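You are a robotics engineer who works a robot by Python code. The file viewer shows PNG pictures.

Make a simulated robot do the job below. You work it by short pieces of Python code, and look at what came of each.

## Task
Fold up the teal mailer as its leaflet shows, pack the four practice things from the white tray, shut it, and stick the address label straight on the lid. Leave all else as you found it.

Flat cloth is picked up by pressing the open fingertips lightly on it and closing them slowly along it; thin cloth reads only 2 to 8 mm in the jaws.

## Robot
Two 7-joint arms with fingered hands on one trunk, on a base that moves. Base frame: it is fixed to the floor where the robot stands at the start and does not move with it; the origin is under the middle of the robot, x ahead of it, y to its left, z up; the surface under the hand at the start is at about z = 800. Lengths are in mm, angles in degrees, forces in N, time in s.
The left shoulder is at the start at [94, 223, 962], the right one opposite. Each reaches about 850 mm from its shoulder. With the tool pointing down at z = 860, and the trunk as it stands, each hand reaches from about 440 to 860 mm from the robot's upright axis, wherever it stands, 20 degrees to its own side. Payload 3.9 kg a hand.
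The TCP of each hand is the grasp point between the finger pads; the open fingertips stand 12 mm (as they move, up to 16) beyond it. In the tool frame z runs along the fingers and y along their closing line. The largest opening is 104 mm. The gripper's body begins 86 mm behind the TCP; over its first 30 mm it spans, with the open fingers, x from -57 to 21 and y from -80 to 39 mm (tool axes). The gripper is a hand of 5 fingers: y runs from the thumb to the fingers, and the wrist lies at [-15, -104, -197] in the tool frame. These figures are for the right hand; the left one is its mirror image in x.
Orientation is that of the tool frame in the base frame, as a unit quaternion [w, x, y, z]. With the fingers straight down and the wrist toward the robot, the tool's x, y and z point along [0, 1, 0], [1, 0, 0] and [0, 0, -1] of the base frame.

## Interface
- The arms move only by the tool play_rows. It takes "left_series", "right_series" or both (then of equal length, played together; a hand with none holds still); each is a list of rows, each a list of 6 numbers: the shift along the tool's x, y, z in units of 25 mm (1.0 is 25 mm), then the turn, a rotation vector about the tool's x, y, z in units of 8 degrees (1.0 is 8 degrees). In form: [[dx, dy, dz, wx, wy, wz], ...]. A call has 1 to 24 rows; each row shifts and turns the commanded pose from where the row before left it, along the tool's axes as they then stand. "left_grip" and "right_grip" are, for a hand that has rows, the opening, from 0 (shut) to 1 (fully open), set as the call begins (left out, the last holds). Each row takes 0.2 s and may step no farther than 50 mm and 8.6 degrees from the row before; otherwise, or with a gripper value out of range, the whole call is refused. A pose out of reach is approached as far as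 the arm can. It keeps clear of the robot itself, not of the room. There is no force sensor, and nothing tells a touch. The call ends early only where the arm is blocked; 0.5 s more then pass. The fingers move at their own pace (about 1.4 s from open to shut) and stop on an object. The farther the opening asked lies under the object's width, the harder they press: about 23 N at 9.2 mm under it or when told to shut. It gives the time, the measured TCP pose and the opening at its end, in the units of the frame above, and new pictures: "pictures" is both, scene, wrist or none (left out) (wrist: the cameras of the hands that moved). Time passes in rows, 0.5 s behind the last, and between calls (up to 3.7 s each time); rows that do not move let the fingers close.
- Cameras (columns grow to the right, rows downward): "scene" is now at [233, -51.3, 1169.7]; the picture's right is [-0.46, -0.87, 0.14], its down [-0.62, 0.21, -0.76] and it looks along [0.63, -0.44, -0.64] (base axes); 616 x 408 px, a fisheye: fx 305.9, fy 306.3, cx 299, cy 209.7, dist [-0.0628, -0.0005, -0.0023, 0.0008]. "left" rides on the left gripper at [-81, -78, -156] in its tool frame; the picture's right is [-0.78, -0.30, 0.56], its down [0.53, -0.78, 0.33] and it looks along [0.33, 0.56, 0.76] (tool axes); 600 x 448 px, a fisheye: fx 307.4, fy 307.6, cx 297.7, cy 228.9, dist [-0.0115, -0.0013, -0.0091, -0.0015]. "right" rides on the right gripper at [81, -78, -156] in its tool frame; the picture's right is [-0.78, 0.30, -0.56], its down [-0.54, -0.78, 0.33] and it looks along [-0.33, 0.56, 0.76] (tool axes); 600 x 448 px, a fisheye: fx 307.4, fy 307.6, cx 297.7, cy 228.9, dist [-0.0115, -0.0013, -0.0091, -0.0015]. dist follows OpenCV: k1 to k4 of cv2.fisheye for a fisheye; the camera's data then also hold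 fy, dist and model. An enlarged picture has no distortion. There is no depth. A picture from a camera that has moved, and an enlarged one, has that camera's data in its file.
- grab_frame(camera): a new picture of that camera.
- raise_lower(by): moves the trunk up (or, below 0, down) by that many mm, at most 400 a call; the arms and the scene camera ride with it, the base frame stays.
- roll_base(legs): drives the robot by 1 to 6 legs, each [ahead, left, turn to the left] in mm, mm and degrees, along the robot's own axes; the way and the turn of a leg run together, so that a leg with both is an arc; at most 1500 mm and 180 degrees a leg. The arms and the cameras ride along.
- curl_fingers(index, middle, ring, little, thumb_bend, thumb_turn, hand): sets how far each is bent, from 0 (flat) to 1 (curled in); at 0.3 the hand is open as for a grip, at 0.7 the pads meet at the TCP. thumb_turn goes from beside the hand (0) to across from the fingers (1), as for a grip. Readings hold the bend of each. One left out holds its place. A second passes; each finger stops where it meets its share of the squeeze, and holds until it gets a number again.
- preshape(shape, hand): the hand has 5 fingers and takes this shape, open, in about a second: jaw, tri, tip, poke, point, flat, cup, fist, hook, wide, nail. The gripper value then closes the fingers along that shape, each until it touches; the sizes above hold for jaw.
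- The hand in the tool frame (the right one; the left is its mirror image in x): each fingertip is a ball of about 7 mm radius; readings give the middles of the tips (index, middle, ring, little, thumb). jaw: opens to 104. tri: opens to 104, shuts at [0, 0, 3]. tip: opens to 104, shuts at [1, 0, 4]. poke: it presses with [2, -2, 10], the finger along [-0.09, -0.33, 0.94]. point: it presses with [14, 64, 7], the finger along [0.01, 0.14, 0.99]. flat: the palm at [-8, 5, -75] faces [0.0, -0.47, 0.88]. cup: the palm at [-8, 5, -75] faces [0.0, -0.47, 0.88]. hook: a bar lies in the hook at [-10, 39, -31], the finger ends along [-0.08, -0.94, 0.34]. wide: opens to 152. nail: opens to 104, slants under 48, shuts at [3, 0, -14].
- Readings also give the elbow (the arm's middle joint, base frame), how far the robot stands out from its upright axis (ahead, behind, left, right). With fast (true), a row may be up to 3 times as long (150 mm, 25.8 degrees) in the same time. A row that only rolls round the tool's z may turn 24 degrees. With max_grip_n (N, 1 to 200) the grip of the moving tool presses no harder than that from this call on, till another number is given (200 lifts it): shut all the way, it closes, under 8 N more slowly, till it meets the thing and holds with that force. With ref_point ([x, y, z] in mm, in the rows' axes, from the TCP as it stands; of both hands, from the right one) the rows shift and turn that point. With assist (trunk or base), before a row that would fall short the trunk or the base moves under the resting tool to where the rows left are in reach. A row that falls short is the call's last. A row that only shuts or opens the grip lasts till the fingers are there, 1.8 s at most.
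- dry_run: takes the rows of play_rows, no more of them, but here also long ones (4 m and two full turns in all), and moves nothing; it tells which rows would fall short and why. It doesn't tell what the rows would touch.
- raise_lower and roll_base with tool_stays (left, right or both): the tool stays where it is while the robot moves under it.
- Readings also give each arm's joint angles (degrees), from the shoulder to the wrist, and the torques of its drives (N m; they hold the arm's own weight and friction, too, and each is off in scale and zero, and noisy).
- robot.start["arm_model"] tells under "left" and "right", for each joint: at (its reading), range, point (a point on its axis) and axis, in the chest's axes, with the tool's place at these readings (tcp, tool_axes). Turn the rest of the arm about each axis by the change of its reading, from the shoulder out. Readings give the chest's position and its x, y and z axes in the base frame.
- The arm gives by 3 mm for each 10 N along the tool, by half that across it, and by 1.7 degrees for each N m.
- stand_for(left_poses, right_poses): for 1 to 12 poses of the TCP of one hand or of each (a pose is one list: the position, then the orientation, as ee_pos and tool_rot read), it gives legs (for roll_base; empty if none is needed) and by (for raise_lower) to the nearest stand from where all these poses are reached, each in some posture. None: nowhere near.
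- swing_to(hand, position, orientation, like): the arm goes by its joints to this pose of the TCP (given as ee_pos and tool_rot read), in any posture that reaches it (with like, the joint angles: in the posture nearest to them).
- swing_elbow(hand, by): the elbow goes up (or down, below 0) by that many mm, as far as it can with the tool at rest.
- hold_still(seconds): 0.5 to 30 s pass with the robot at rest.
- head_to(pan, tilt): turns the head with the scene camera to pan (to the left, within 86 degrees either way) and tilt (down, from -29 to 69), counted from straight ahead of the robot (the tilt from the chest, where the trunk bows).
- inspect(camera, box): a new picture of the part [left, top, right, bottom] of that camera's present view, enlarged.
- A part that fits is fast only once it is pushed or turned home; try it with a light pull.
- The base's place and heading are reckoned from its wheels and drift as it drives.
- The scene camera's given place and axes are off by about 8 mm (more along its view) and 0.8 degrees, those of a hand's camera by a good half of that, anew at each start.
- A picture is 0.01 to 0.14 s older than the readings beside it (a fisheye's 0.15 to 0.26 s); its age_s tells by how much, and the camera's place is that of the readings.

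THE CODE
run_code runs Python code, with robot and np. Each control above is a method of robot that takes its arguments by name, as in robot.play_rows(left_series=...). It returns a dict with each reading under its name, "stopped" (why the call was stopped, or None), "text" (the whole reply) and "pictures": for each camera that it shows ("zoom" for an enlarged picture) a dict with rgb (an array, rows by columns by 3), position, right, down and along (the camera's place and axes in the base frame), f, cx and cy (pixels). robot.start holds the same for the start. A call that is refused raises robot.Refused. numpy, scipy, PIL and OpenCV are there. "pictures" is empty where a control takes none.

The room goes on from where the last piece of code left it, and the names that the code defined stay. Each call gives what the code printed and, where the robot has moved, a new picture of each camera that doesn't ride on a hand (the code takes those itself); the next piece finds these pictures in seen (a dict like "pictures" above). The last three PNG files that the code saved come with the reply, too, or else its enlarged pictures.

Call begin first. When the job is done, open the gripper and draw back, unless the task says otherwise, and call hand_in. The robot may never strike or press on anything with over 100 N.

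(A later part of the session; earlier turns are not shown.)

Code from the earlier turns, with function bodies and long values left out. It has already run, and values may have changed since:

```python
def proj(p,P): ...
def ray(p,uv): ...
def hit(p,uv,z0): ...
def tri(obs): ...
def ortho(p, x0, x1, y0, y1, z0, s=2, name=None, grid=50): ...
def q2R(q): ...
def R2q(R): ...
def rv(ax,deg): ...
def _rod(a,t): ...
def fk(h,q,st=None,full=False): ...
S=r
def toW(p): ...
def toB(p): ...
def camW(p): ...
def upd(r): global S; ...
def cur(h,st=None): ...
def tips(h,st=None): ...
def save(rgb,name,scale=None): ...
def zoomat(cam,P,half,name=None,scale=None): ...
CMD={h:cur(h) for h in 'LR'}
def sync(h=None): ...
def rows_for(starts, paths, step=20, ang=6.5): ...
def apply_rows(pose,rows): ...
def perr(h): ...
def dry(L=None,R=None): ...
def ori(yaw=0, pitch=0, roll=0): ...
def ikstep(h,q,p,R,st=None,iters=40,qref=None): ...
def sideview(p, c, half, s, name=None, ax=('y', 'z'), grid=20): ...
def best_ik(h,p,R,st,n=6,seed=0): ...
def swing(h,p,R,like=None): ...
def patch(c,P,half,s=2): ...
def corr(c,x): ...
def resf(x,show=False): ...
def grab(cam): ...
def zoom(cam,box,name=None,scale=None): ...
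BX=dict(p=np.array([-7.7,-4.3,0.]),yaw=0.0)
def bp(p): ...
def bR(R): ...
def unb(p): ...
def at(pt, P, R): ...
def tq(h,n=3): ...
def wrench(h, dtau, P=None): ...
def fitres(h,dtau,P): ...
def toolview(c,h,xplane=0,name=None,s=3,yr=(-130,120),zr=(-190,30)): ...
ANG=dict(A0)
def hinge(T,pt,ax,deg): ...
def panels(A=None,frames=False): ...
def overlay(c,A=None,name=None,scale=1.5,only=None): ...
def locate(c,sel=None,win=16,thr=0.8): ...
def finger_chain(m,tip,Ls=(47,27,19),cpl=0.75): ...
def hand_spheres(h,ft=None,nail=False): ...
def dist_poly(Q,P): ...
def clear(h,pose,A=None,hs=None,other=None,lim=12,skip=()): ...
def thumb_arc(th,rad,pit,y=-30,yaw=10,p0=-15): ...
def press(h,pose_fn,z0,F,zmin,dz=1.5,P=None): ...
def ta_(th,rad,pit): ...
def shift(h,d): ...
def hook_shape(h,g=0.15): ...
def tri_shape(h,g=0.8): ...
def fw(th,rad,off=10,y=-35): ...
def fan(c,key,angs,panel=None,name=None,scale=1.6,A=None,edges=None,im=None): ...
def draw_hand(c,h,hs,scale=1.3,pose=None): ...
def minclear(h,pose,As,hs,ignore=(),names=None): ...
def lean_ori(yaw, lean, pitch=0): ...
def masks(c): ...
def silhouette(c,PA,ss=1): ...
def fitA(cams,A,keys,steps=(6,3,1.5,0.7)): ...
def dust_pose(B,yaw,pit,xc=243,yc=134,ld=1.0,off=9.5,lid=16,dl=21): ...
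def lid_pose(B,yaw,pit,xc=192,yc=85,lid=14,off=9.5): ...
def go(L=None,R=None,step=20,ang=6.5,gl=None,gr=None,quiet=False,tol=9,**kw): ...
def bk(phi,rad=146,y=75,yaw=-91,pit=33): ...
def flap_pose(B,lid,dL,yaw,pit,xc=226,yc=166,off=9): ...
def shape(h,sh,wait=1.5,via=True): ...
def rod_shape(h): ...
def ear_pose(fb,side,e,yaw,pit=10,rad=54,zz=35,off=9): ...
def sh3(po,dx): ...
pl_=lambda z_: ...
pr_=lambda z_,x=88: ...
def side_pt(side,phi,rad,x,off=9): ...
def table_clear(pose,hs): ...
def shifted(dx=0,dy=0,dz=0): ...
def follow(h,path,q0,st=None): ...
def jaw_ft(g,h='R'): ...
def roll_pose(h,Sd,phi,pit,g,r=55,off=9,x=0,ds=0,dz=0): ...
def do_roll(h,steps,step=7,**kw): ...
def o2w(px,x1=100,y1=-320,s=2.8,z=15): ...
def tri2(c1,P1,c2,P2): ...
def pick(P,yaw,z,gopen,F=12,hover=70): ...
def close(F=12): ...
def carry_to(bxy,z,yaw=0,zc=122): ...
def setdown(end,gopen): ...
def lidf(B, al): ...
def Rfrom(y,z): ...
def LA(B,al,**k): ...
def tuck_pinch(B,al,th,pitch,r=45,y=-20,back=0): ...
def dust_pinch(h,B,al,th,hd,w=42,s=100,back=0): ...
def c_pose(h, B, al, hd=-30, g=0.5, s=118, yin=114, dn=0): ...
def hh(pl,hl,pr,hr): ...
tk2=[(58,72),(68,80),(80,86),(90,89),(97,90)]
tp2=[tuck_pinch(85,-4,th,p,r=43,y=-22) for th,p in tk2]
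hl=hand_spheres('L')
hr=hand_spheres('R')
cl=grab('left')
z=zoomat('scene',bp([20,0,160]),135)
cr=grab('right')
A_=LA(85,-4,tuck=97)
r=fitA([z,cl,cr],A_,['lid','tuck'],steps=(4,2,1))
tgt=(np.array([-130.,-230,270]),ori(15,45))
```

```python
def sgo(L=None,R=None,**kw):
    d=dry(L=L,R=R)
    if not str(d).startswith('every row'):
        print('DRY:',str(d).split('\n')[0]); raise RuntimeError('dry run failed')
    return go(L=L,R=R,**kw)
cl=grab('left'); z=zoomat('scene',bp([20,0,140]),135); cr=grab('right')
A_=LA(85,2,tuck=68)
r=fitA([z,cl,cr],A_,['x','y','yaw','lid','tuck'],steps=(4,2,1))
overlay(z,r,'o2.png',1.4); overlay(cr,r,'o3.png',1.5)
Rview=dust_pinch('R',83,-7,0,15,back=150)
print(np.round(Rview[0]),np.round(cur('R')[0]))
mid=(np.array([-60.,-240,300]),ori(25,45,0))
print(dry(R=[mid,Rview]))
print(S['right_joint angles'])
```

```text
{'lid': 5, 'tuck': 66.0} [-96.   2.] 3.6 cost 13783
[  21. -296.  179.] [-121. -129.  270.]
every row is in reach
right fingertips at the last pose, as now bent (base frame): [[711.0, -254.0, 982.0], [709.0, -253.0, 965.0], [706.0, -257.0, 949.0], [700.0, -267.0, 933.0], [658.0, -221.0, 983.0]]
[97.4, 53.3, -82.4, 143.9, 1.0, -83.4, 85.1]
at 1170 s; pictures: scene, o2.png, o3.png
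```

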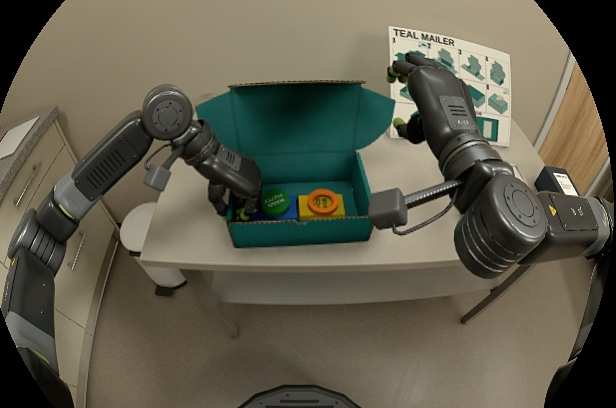

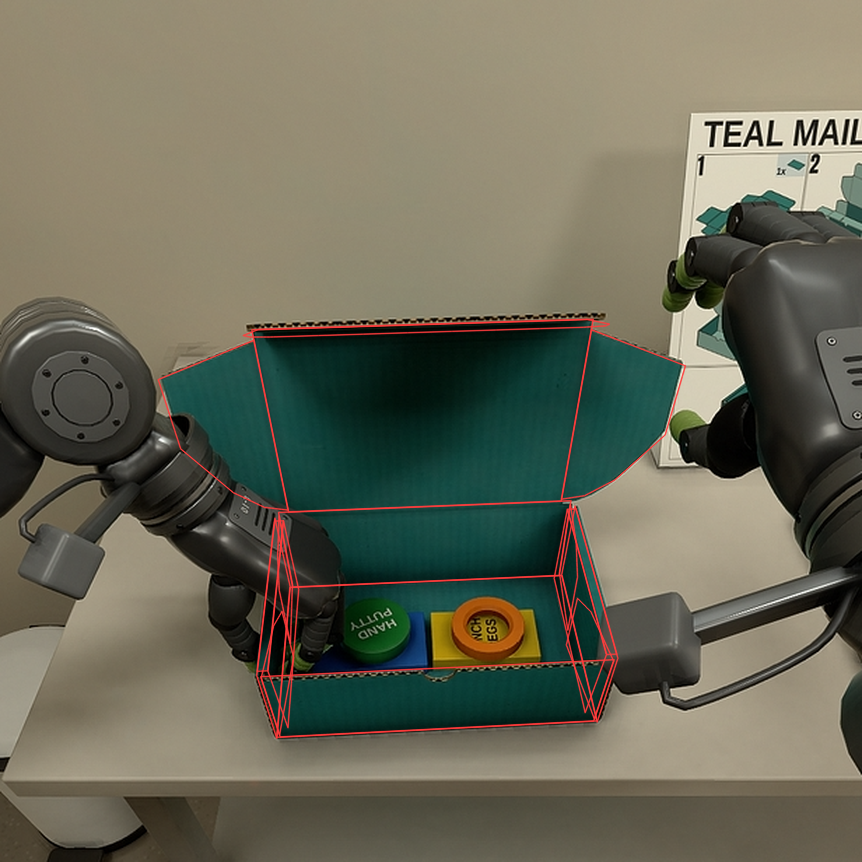

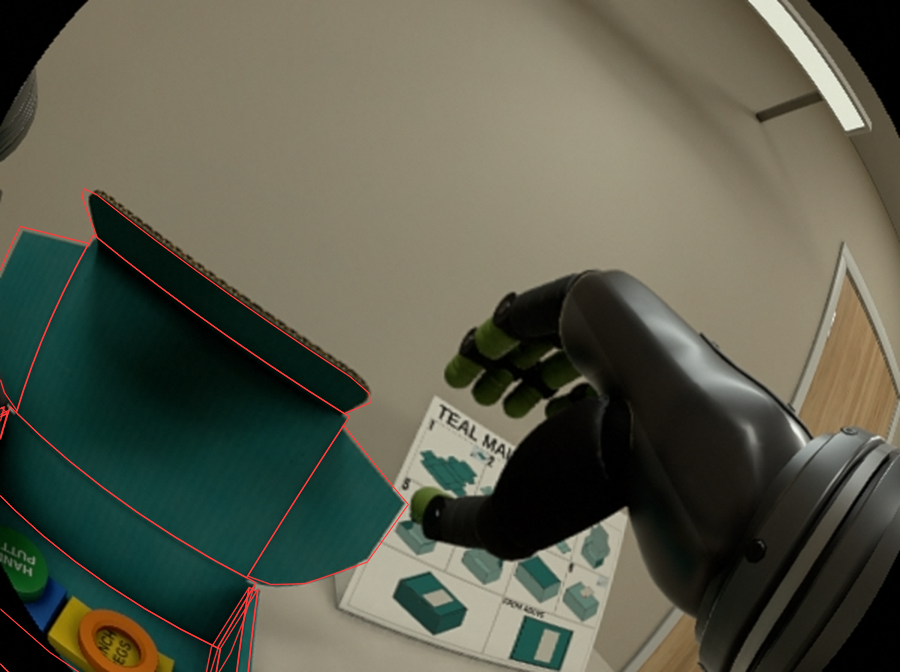

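```python
ANG.update(r)
def rebox(pose,newp,newyaw):
    pb=unb(pose[0]); Rb=rv([0,0,1],BX['yaw']).T@pose[1]
    BX['p']=np.array(newp,float); BX['yaw']=newyaw
    return bp(pb),bR(Rb)
sgo(R=[mid,(np.array([-30.,-330,200]),Rview[1])],step=22)
tl=rebox(CMD['L'],[-119,-1,0],0.0)
sgo(L=tl,step=4,ang=0.7)
go(L=CMD['L'],gl=0.36); upd(robot.hold_still(seconds=0.8))
p,R=CMD['L']
sgo(L=(p+[0,3,62],R),step=10)
Lview=dust_pinch('L',85,0,0,15,back=130); Rview=dust_pinch('R',85,0,0,15,back=130)
sgo(L=[(np.array([-150.,270,165]),R),Lview],step=22,gl=0.45)
sgo(R=Rview,step=22,gr=0.45)
cl=grab('left'); z=zoomat('scene',bp([20,0,140]),135); cr=grab('right')
r=fitA([z,cl,cr],ANG,['x','y','yaw','lid','tuck'],steps=(4,2,1))
r=fitA([z,cl,cr],r,['x','y','yaw','B','lid','tuck','dL','dR'],steps=(2,1,0.5))
overlay(z,r,'o2.png',1.4); overlay(cr,r,'o3.png',1.5); overlay(cl,r,'o1.png',1.5)
```

```text
R at [ -30.2 -331.   200.3] err [-0.2 -1.   0.3] [ 0.1  0.3 -0.2] q [ 66.  75. -59.  87. 164. -32.  10.] gap 47.0
L at [-166.1  111.8   54. ] err [ 0.3 -1.6 -1. ] [-0.1  0.3  0.4] q [ 78.  39. -62. 103.  92. -85. -33.] gap 2.5
L at [-166.2  112.1   54. ] err [ 0.3 -1.3 -1. ] [0.2 0.2 0. ] q [ 78.  39. -62. 103.  92. -85. -33.] gap 36.4
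L at [-164.7  116.1  117.9] err [ 1.7 -0.3  0.9] [0.3 0.3 0.3] q [ 84.  38. -59. 102.  98. -91. -30.] gap 36.4
L at [-34.4 282.1 179.6] err [ 1.5 -1.8 -0.1] [0.  0.4 0.3] q [ 38.  63. -27.  95. 140. -23.  19.] gap 47.0
R at [ -35.1 -283.9  180.6] err [0.8 2.  0.9] [ 0.3  0.3 -0.3] q [ 44.  70. -40.  96. 165. -19.  -1.] gap 47.0
{'lid': 3, 'tuck': 66.4} [-105.5    5. ] 6.2 cost 19311
{'B': 85.0, 'lid': 3.0, 'tuck': 66.9, 'dL': -2.0, 'dR': 2.5} [-106.    5.] 6.4 cost 18878
at 1191 s; pictures: scene, o2.png, o3.png, o1.png
```

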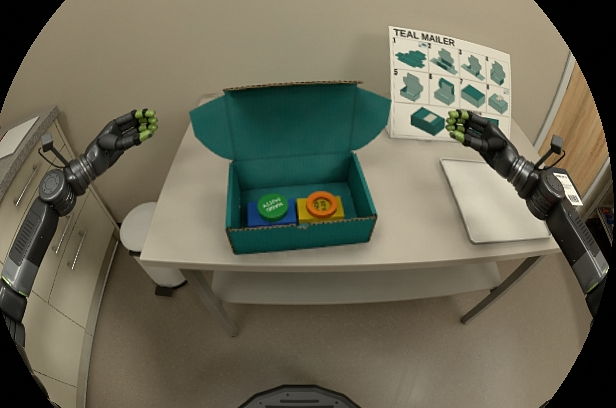

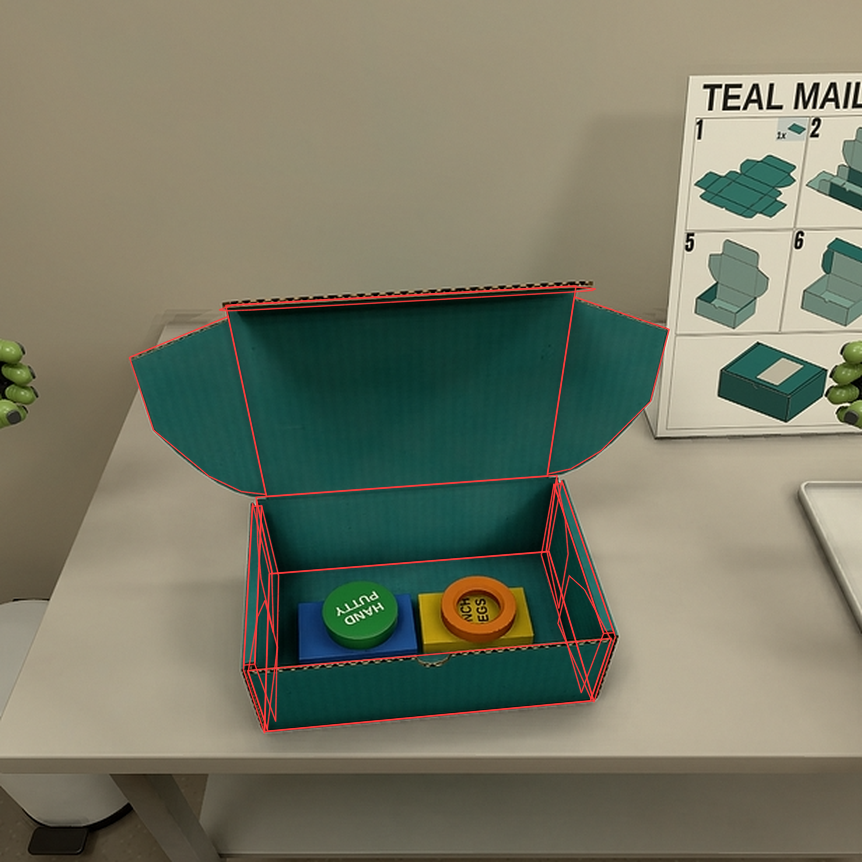

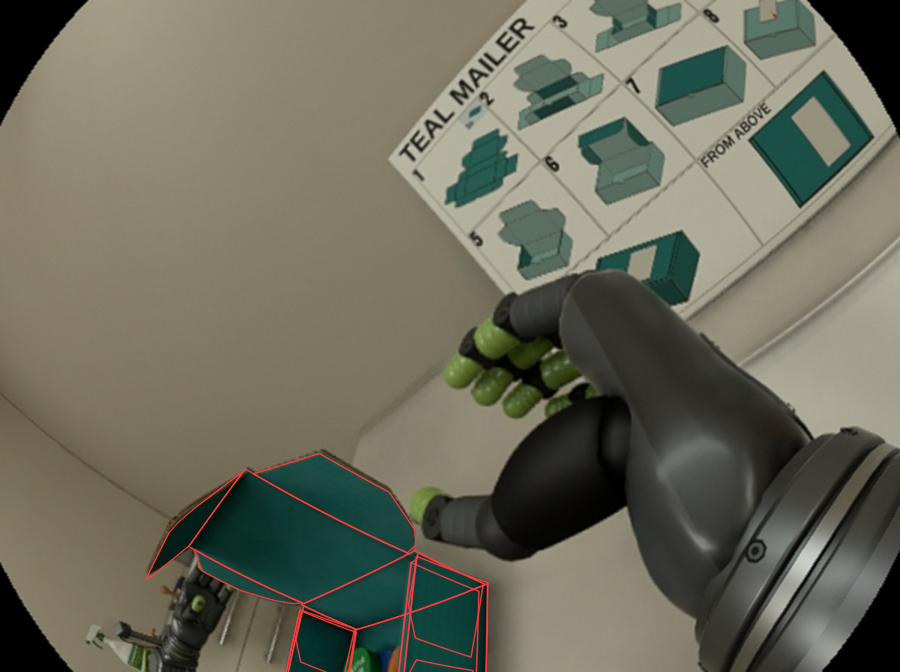

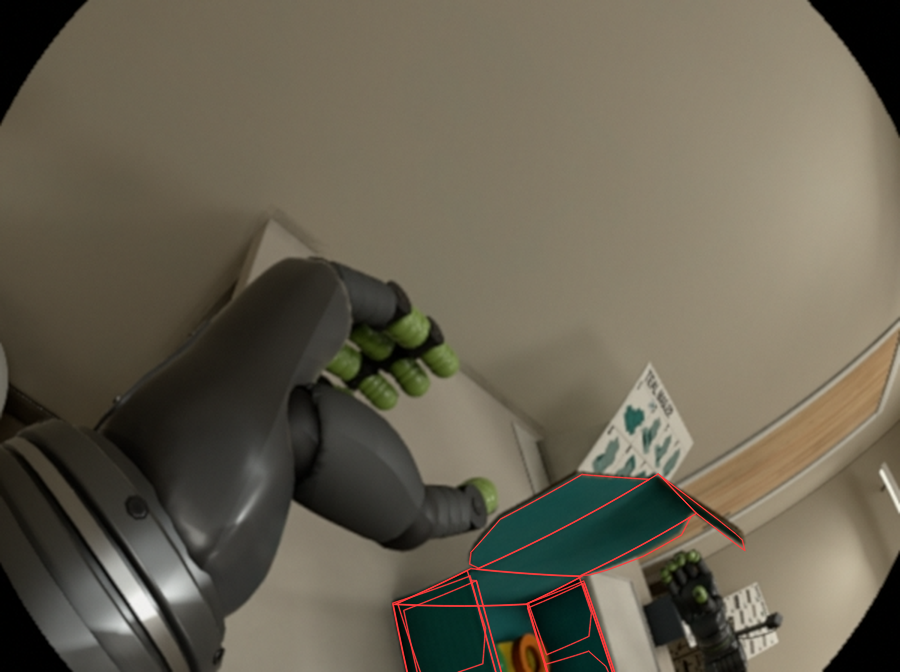

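```python
ANG.update(r); ANG.update(dL=0,dR=2)
al0=ANG['B']+ANG['lid']-90; print(al0)
dp=lambda h,th,hd,back=0,al=None: dust_pinch(h,85,al0 if al is None else al,th,hd,w=44,s=100,back=back)
for h in 'LR':
    hs_=hand_spheres(h,ft=jaw_ft(0.45,h))
    print(h,clear(h,dp(h,1,12,60),ANG,hs_),clear(h,dp(h,1,12),ANG,hs_))
print(dry(L=[dp('L',1,12,70),dp('L',1,12)],R=[dp('R',1,12,70),dp('R',1,12)]))
BXo=dict(p=BX['p'].copy(),yaw=BX['yaw'])
s0L=[dp('L',1,12,70),dp('L',1,12)]; s0R=[dp('R',1,12,70),dp('R',1,12)]
BX.update(p=np.array([-108.,0,0]),yaw=0.)
dk=[(4,20),(15,36),(30,50),(45,60),(60,66),(72,69),(80,70)]
hl=hand_spheres('L',ft=jaw_ft(0.03,'L')); hr=hand_spheres('R',ft=jaw_ft(0.03,'R'))
for th,hd in dk: print(th,hh(dp('L',th,hd),hl,dp('R',th,hd),hr),[c for c in clear('L',dp('L',th,hd),LA(85,al0,dL=th,dR=th),hl,lim=20) if c[2]!='dL'][:3])
print(dry(L=s0L+[dp('L',*k) for k in dk],R=s0R+[dp('R',*k) for k in dk]))
BX.update(BXo)
```

```text
-2.0
L [] []
R [] []
every row is in reach
left fingertips at the last pose, as now bent (base frame): [[829.0, 206.0, 984.0], [828.0, 207.0, 967.0], [828.0, 211.0, 950.0], [830.0, 223.0, 935.0], [766.0, 211.0, 980.0]]
right fingertips at the last pose, as now bent (base frame): [[746.0, -98.0, 985.0], [746.0, -98.0, 968.0], [744.0, -102.0, 952.0], [740.0, -113.0, 936.0], [690.0, -71.0, 981.0]]
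4 (286.2, 'thumb3', 'thumb3') []
15 (278.6, 'thumb3', 'thumb3') []
30 (266.2, 'thumb3', 'thumb3') []
45 (198.1, 'wrist', 'wrist') []
60 (132.7, 'wrist', 'wrist') []
72 (92.4, 'wrist', 'wrist') []
80 (72.6, 'wrist', 'wrist') []
every row is in reach
left fingertips at the last pose, as now bent (base frame): [[776.0, 195.0, 986.0], [775.0, 194.0, 969.0], [772.0, 198.0, 952.0], [764.0, 207.0, 938.0], [734.0, 148.0, 981.0]]
right fingertips at the last pose, as now bent (base frame): [[670.0, -74.0, 987.0], [669.0, -74.0, 970.0], [665.0, -74.0, 954.0], [652.0, -76.0, 939.0], [670.0, -12.0, 982.0]]
at 1191 s; pictures: scene
```

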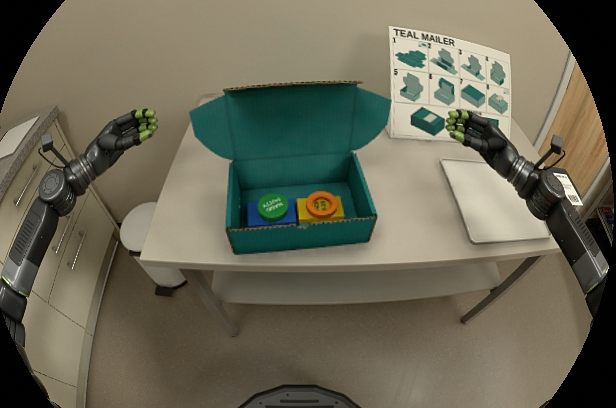

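```python
sgo(L=s0L,R=s0R,step=14)
go(L=s0L[-1],R=s0R[-1],gl=0.0,gr=0.0,max_grip_n=200); upd(robot.hold_still(seconds=0.8))
print(S['left_finger_gap'],S['right_finger_gap'])
BX.update(p=np.array([-108.,0,0]),yaw=0.)
sgo(L=[dp('L',*k) for k in dk[:3]],R=[dp('R',*k) for k in dk[:3]],step=3,ang=3)
cl=grab('left'); z=zoomat('scene',bp([20,0,140]),135); cr=grab('right')
r=fitA([z,cl,cr],LA(85,al0,dL=30,dR=30),['x','y','yaw','lid','dL','dR'],steps=(4,2,1))
overlay(z,r,'o2.png',1.4); overlay(cr,r,'o3.png',1.5); overlay(cl,r,'o1.png',1.5)
```

```text
L at [-37.1 170.2 178. ] err [ 1.  -0.3 -1.7] [0.1 0.3 0. ] q [ 76.  66. -79. 110. 138.  10.  32.] gap 47.0
R at [  -3.  -139.5  179. ] err [ 0.1  1.9 -0.7] [ 0.   0.2 -0.1] q [ 63.  54. -56.  94. 134. -16.  27.] gap 47.0
L at [-37.4 170.2 178.1] err [ 0.7 -0.3 -1.6] [ 0.3  0.  -0. ] q [ 75.  66. -79. 109. 137.   9.  32.] gap 0.2
R at [  -2.6 -138.5  180.7] err [0.5 2.9 1. ] [ 0.1  0.2 -0. ] q [ 63.  53. -56.  94. 134. -16.  27.] gap 0.0
0.2 0.0
L at [-45.5 148.9 180.6] err [-0.5 -1.2  0.1] [ 0.5 -0.2 -0.4] q [ 65.  52. -70. 126. 164.  66.  -7.] gap 0.2
R at [ -46.7 -145.1  181.9] err [-1.7  4.9  1.4] [-0.2  0.2  0.1] q [ 61.  52. -65. 127. 164.  66. -10.] gap 0.0
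{'lid': -1.0, 'dL': 42, 'dR': 32} [-114.     4.5] -2.4 cost 16243
at 1202 s; pictures: scene, o2.png, o3.png, o1.png
```

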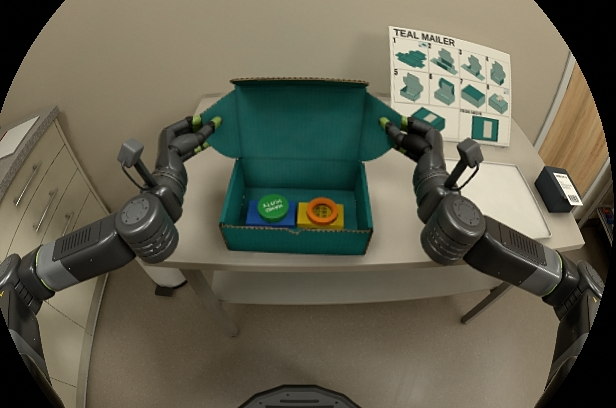

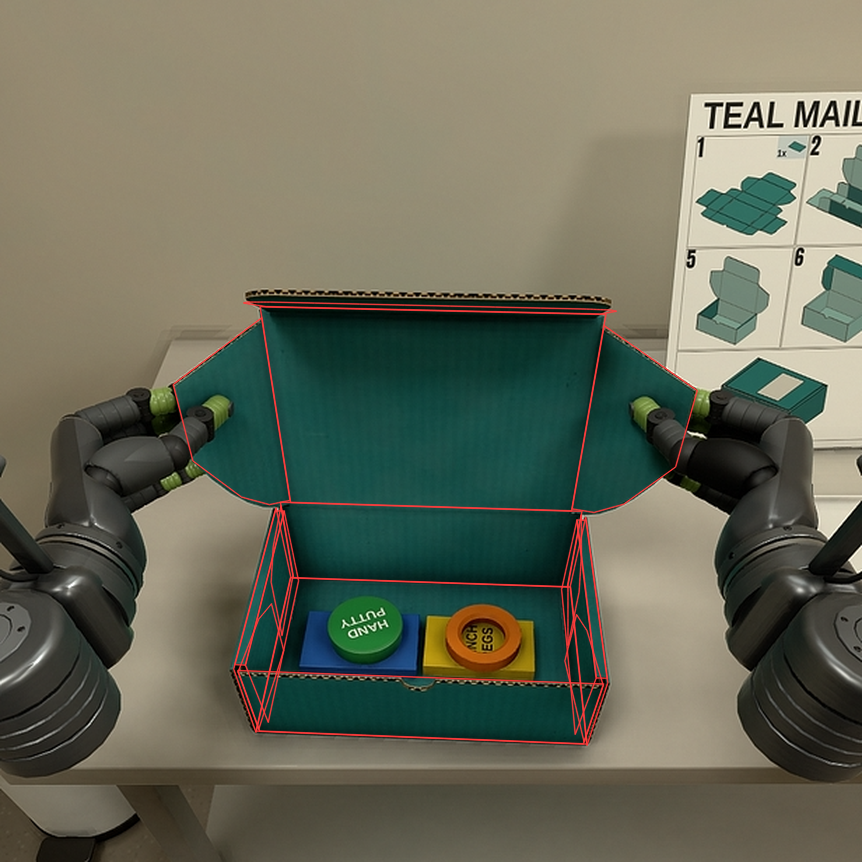

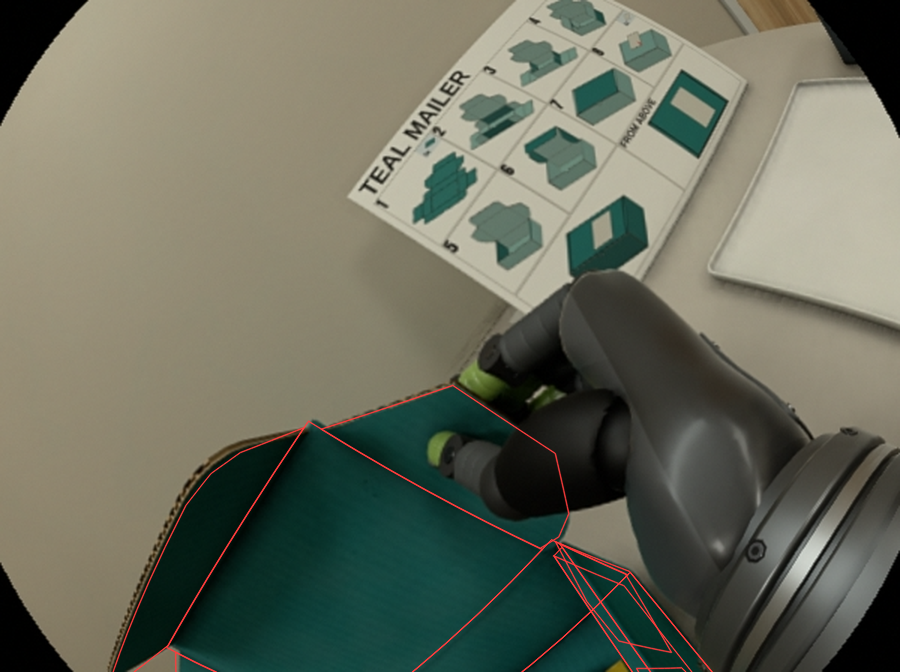

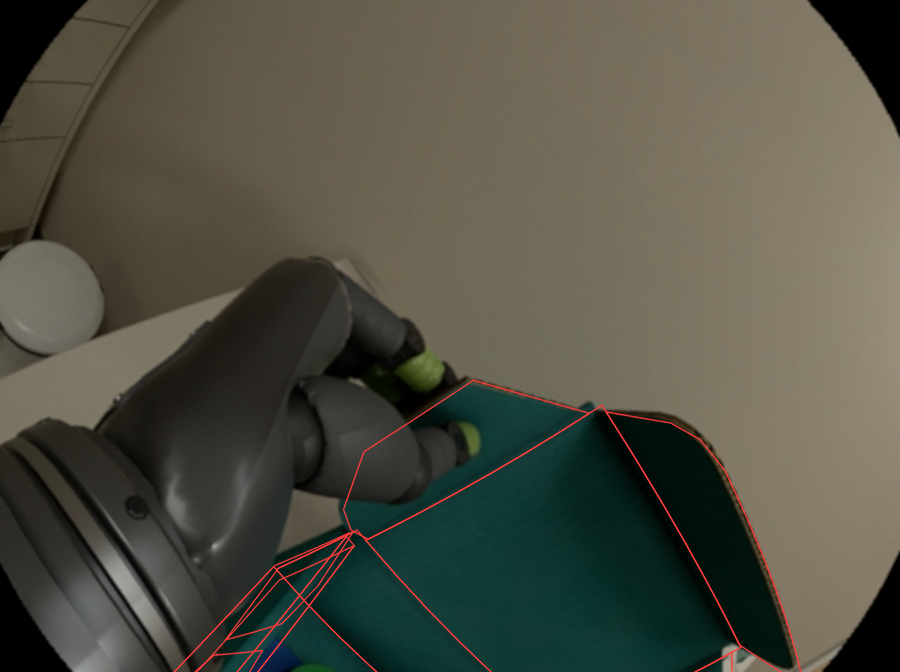

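```python
BX.update(p=np.array([-110.,2.0,0]),yaw=0.)
print(dry(L=[dp('L',*k) for k in dk[3:]],R=[dp('R',*k) for k in dk[3:]]))
sgo(L=[dp('L',*k) for k in dk[3:]],R=[dp('R',*k) for k in dk[3:]],step=3,ang=3)
cl=grab('left'); z=zoomat('scene',bp([20,0,140]),135); cr=grab('right')
BXp=dict(p=BX['p'].copy(),yaw=BX['yaw'])
r=fitA([z,cl,cr],LA(85,al0,dL=80,dR=80),['x','y','yaw','lid','dL','dR'],steps=(4,2,1))
overlay(z,r,'o2.png',1.4); overlay(cr,r,'o3.png',1.5); overlay(cl,r,'o1.png',1.5)
```

```text
every row is in reach
left fingertips at the last pose, as now bent (base frame): [[759.0, 179.0, 987.0], [757.0, 179.0, 969.0], [753.0, 181.0, 953.0], [745.0, 190.0, 940.0], [749.0, 170.0, 982.0]]
right fingertips at the last pose, as now bent (base frame): [[669.0, -46.0, 987.0], [668.0, -46.0, 970.0], [663.0, -46.0, 955.0], [652.0, -46.0, 940.0], [667.0, -34.0, 983.0]]
L at [-70.  120.6 180.8] err [-1.2 -0.1 -0.5] [0.3 0.1 0.5] q [ 53.  28. -60. 126. 147.  97. -26.] gap 0.2
R at [ -69.6 -118.5  181.9] err [-0.8 -1.8  0.6] [ 0.1  0.1 -0.4] q [ 50.  26. -57. 126. 145.  96. -29.] gap 0.0
{'lid': 1.0, 'dL': 82, 'dR': 79} [-114.    3.] -0.4 cost 15686
at 1206 s; pictures: scene, o2.png, o3.png, o1.png
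```

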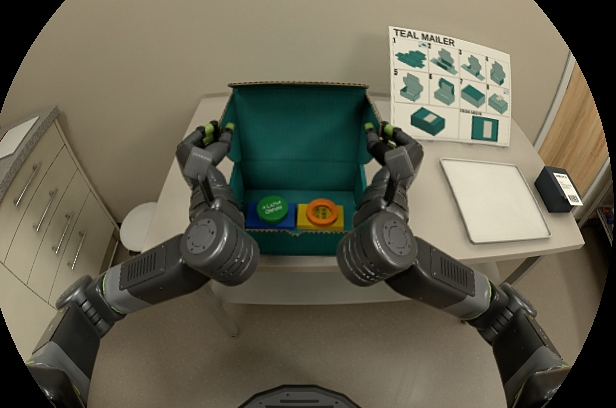

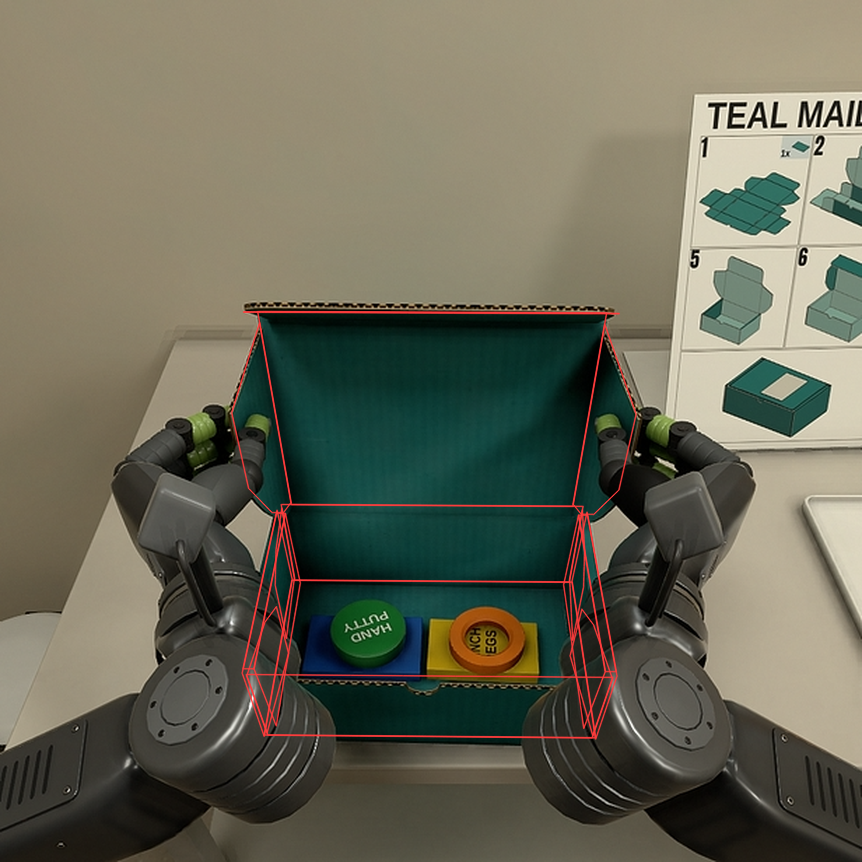

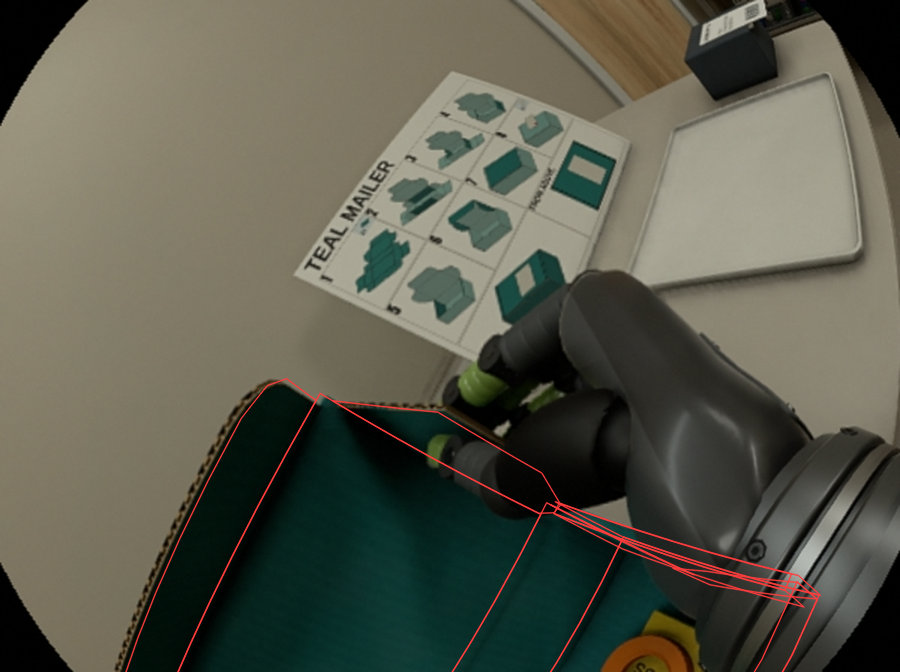

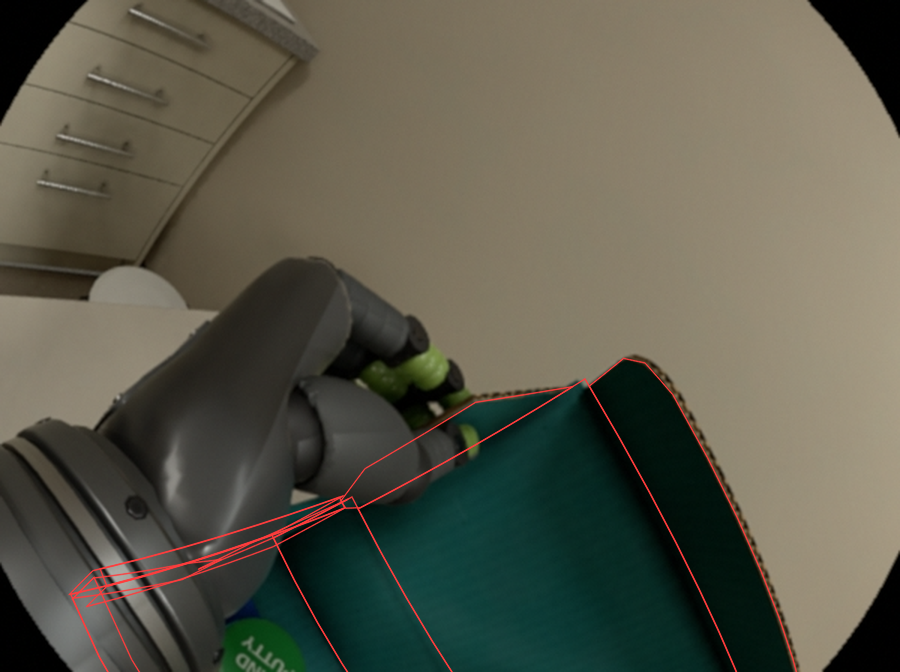

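```python
BX.update(BXp)
sgo(L=[dp('L',70,66),dp('L',58,58)],R=[dp('R',70,66),dp('R',58,58)],step=3,ang=3)
go(L=CMD['L'],R=CMD['R'],gl=0.45,gr=0.45); upd(robot.hold_still(seconds=0.8))
sgo(L=[dp('L',55,52,62)],R=[dp('R',55,52,62)],step=10)
def side_view(h):
    sy=1 if h=='L' else -1
    R_=dp(h,0,5)[1]
    return (bp([55,sy*265,180]),R_)
midL=(bp([0,240,180]),dp('L',0,35)[1]); midR=(bp([0,-240,180]),dp('R',0,35)[1])
sgo(L=[midL,side_view('L')],R=[midR,side_view('R')],step=15)
cl=grab('left'); z=zoomat('scene',bp([20,0,140]),135); cr=grab('right')
r=fitA([z,cl,cr],LA(85,al0,dL=52,dR=52),['x','y','yaw','lid','dL','dR','tuck'],steps=(4,2,1))
r=fitA([z,cl,cr],r,['x','y','yaw','B','lid','dL','dR','tuck'],steps=(1,0.5))
overlay(z,r,'o2.png',1.4); overlay(cr,r,'o3.png',1.5); overlay(cl,r,'o1.png',1.5)
```

```text
L at [-63.1 136.9 180.9] err [-0.6  0.  -0.1] [ 0.3 -0.1  0. ] q [ 51.  40. -56. 129. 158.  79. -22.] gap 0.2
R at [ -63.2 -130.8  181.8] err [-0.7  2.1  0.8] [ 0.1  0.2 -0.1] q [ 47.  37. -52. 130. 156.  80. -25.] gap 0.0
L at [-63.  136.9 181. ] err [-0.5  0.  -0. ] [0.1 0.1 0.2] q [ 51.  40. -56. 129. 158.  79. -22.] gap 47.0
R at [ -62.3 -130.1  181.4] err [0.2 2.8 0.4] [-0.   0.2 -0. ] q [ 47.  37. -52. 130. 156.  79. -25.] gap 46.3
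L at [-112.   173.2  182.9] err [-0.2 -1.5  0.1] [-0.1 -0.1  0.1] q [ 44.  55. -52. 140. 161.  71. -16.] gap 47.0
R at [-112.2 -168.8  183.2] err [-0.4  1.9  0.4] [-0.1 -0.  -0.3] q [ 40.  53. -48. 140. 161.  72. -19.] gap 46.3
L at [-54.6 266.5 179.7] err [ 0.4 -0.5 -0.3] [0.2 0.2 0. ] q [ 39.  61. -25.  92. 140. -36.  19.] gap 47.0
R at [ -55.5 -260.8  179.9] err [-0.5  2.2 -0.1] [-0.2  0.1  0. ] q [ 37.  61. -23.  94. 139. -35.  20.] gap 46.3
{'lid': 2.0, 'dL': 52, 'dR': 47, 'tuck': 65.5} [-116.5    5.5] -1.6 cost 18726
{'B': 85.0, 'lid': 2.0, 'dL': 52.5, 'dR': 47.0, 'tuck': 65.0} [-116.5    5.5] -1.6 cost 18699
at 1216 s; pictures: scene, o2.png, o3.png, o1.png
```

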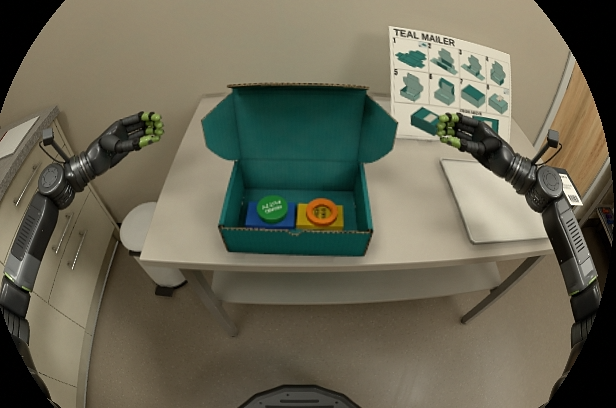

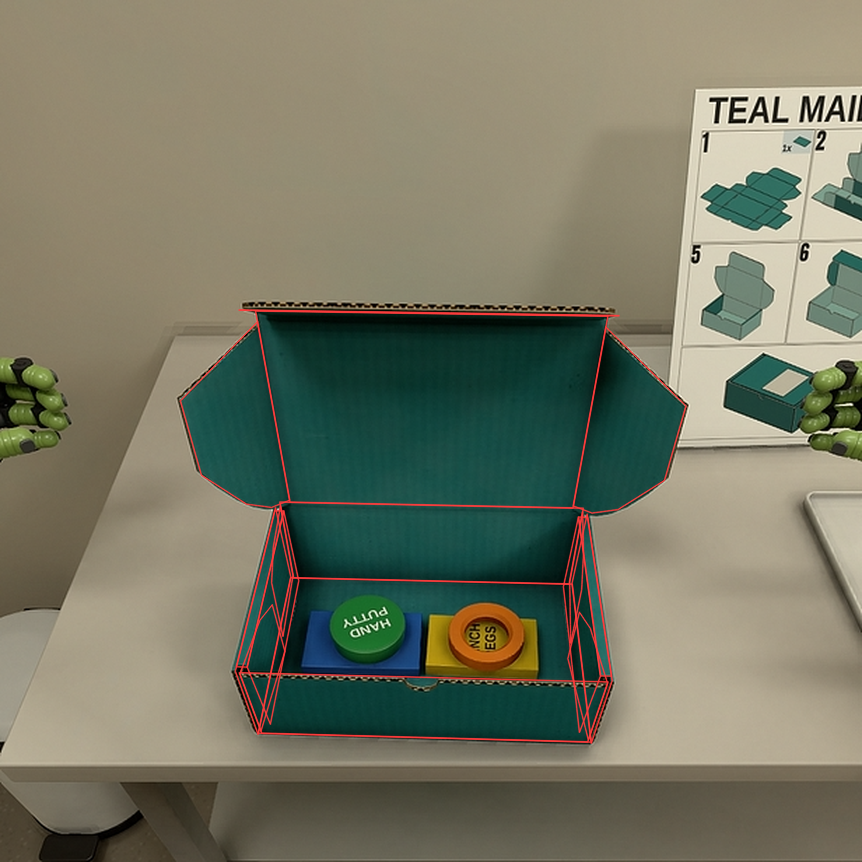

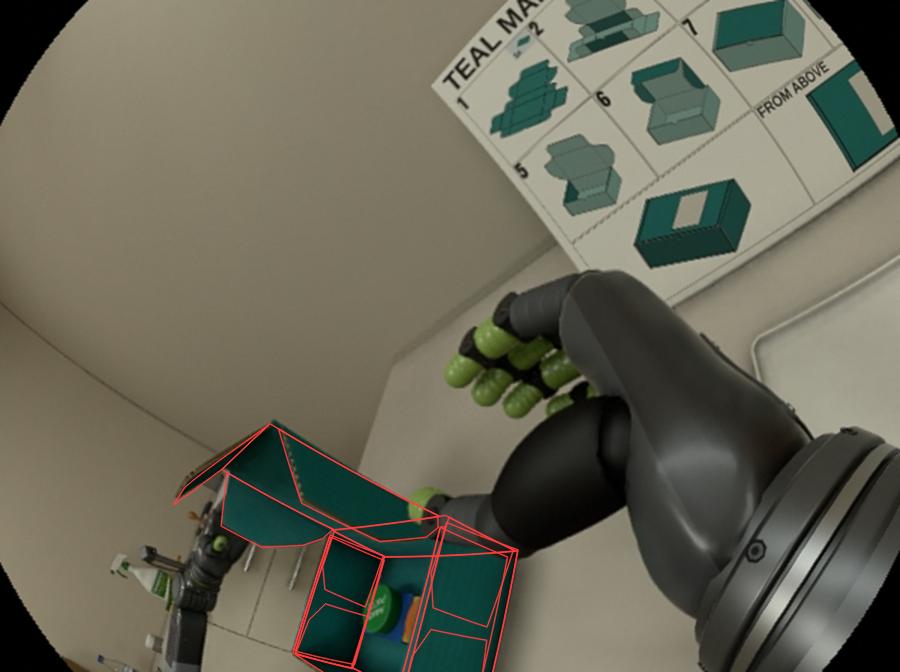

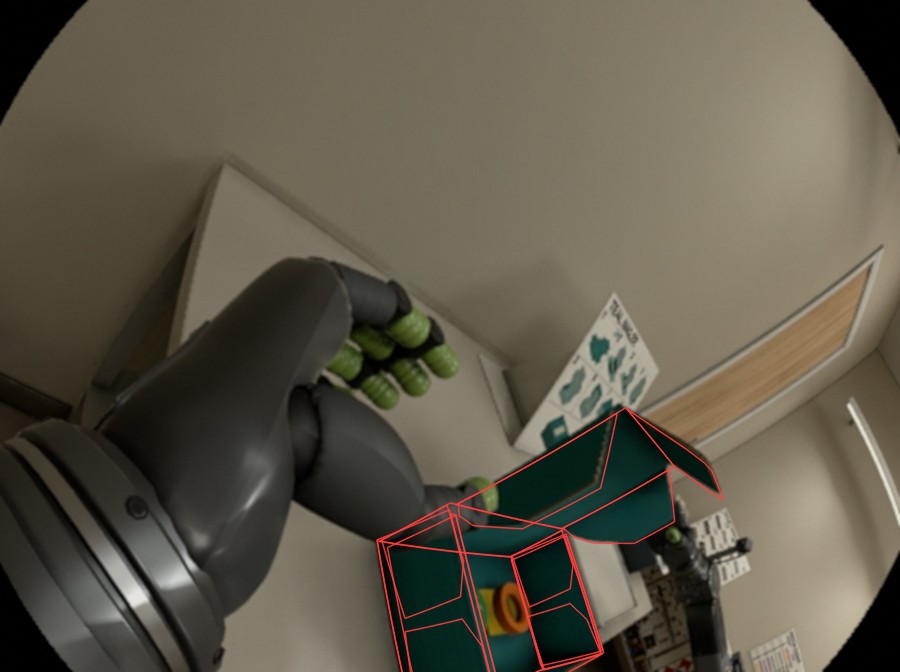

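```python
ANG.update(r); al0=ANG['B']+ANG['lid']-90
G=0.38
cp=lambda h,B,al,yin,s=112,dn=0,hd=-30: c_pose(h,B,al,hd,G,s=s,yin=yin,dn=dn)[0]
print(c_pose('L',85,al0,-30,G,s=112)[1:])
hl=hand_spheres('L',ft=jaw_ft(G,'L')); hr=hand_spheres('R',ft=jaw_ft(G,'R'))
for yin,th in ((205,50),(170,50),(150,50),(135,65),(115,96)):
    print(yin,clear('L',cp('L',85,al0,yin,dn=3),LA(85,al0,dL=th,dR=th),hl,lim=8)[:5])
arcC=[(87,6,110),(89,14,108),(90,22,106),(90,30,106),(90,40,107),(90,50,109),(90,58,111)]
for B,al,s in arcC:
    print(al,clear('L',cp('L',B,al,115,s=s),LA(B,al,dL=96,dR=96),hl,lim=10)[:8])
PL=[cp('L',85,al0,215,dn=3),cp('L',85,al0,116,dn=1)]+[cp('L',B,al,115,s=s) for B,al,s in arcC]
PR=[cp('R',85,al0,215,dn=3),cp('R',85,al0,116,dn=1)]+[cp('R',B,al,115,s=s) for B,al,s in arcC]
print(dry(L=PL,R=PR))
# clearance of right hand to the leaflet stand (X>=140)
print(max((ps[0]+hr[0]@ps[1].T)[:,0].max() for ps in PR))
```

```text
(np.float64(37.765705014327594), np.float64(85.44096189432335))
205 []
170 []
150 [(-1, 'thumb3', 'dL'), (8, 'index3', 'dL'), (8, 'index3', 'lid'), (8, 'middle3', 'dL'), (8, 'middle3', 'lid')]
135 [(-2, 'thumb3', 'dL'), (3, 'index3', 'dL'), (3, 'index3', 'lid'), (3, 'middle3', 'dL'), (3, 'middle3', 'lid')]
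115 [(-1, 'thumb3', 'dL'), (3, 'index3', 'lid'), (3, 'middle3', 'lid'), (5, 'ring3', 'lid')]
6 [(-1, 'thumb3', 'dL'), (0, 'index3', 'lid'), (0, 'middle3', 'lid'), (2, 'ring3', 'lid')]
14 [(-1, 'thumb3', 'dL'), (0, 'index3', 'lid'), (0, 'middle3', 'lid'), (2, 'ring3', 'lid')]
22 [(-1, 'thumb3', 'dL'), (0, 'index3', 'lid'), (0, 'middle3', 'lid'), (2, 'ring3', 'lid')]
30 [(-1, 'thumb3', 'dL'), (0, 'index3', 'lid'), (0, 'middle3', 'lid'), (2, 'ring3', 'lid'), (10, 'little3', 'lid')]
40 [(-1, 'index3', 'lid'), (-1, 'middle3', 'lid'), (-1, 'thumb3', 'dL'), (2, 'ring3', 'lid'), (10, 'little3', 'lid')]
50 [(-1, 'index3', 'lid'), (-1, 'middle3', 'lid'), (0, 'thumb3', 'dL'), (2, 'ring3', 'lid'), (10, 'little3', 'lid')]
58 [(-1, 'index3', 'lid'), (-1, 'middle3', 'lid'), (0, 'thumb3', 'dL'), (2, 'ring3', 'lid'), (10, 'little3', 'lid')]
every row is in reach
left fingertips at the last pose, as now bent (base frame): [[684.0, 172.0, 952.0], [697.0, 166.0, 943.0], [712.0, 163.0, 937.0], [731.0, 165.0, 935.0], [675.0, 210.0, 904.0]]
right fingertips at the last pose, as now bent (base frame): [[617.0, 18.0, 953.0], [631.0, 13.0, 944.0], [643.0, 4.0, 937.0], [656.0, -13.0, 936.0], [584.0, -2.0, 904.0]]
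23.909757274375764
at 1216 s; pictures: scene
```

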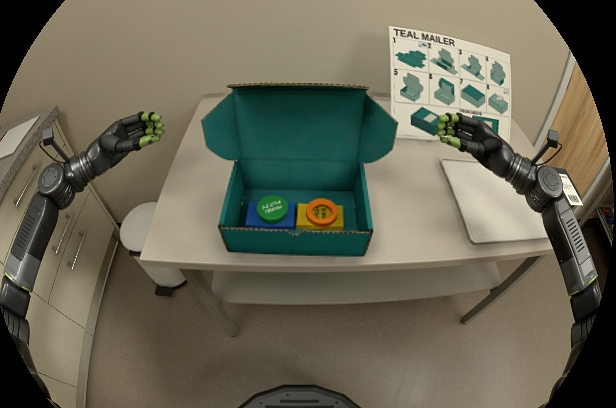

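```python
sgo(L=cp('L',85,al0,215,dn=4),R=cp('R',85,al0,215,dn=4),step=15,gl=G,gr=G)
sgo(L=cp('L',85,al0,160,dn=4),R=cp('R',85,al0,160,dn=4),step=10)
def rep():
    for h in 'LR':
        t=tips(h); print(h,'idx',np.round(unb(t[0]),1),'mid',np.round(unb(t[1]),1),'th',np.round(unb(t[4]),1))
rep()
sgo(L=cp('L',85,al0,117,dn=2),R=cp('R',85,al0,117,dn=2),step=4)
rep()
cl=grab('left'); z=zoomat('scene',bp([20,0,140]),110); cr=grab('right')
BXp=dict(p=BX['p'].copy(),yaw=BX['yaw'])
r=fitA([z,cl,cr],LA(85,al0,dL=90,dR=90),['x','y','yaw','lid','dL','dR'],steps=(4,2,1))
overlay(z,r,'o2.png',1.6); overlay(cr,r,'o3.png',1.5); overlay(cl,r,'o1.png',1.5)
```

```text
L at [-29.6 205.6 193.7] err [ 0.1 -0.8  1.7] [0.  0.  0.2] q [ 71.  34. -36.  45. 137. -88.  11.] gap 39.0
R at [ -40.2 -198.1  191.9] err [ 0.8  1.9 -0.1] [ 0.1  0.2 -0.1] q [ 64.  39. -34.  59. 138. -79.  15.] gap 39.8
L at [-30.6 150.4 192.3] err [ 0.6 -1.1  0.3] [0.  0.  0.2] q [ 69.  33. -38.  54. 137. -79.  13.] gap 39.0
R at [ -39.4 -144.   194.2] err [0.1 1.  2.2] [ 0.1  0.2 -0.1] q [ 63.  36. -34.  65. 135. -72.  18.] gap 39.8
L idx [102.8 131.  197.2] mid [102.5 129.7 180.4] th [ 57.5 158.3 193.5]
R idx [ 103.2 -130.4  199.1] mid [ 101.9 -129.6  182.3] th [  55.4 -159.   195.4]
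L at [-34.1 107.4 193.7] err [ 0.2 -1.2  1.6] [-0.   0.1  0. ] q [ 67.  30. -39.  60. 135. -73.  16.] gap 40.8
R at [ -41.7 -101.2  191.9] err [-1.5  0.7 -0.2] [-0.   0.2 -0. ] q [ 63.  34. -37.  69. 134. -66.  19.] gap 39.0
L idx [100.4  87.8 198.6] mid [100.1  86.5 181.8] th [ 55.  116.9 194.7]
R idx [ 99.6 -87.6 196.8] mid [ 98.3 -86.9 180. ] th [  53.  -114.6  194.5]
{'lid': 2.0, 'dL': 92, 'dR': 94} [-116.5    5. ] -1.4 cost 14394
at 1223 s; pictures: scene, o2.png, o3.png, o1.png
```

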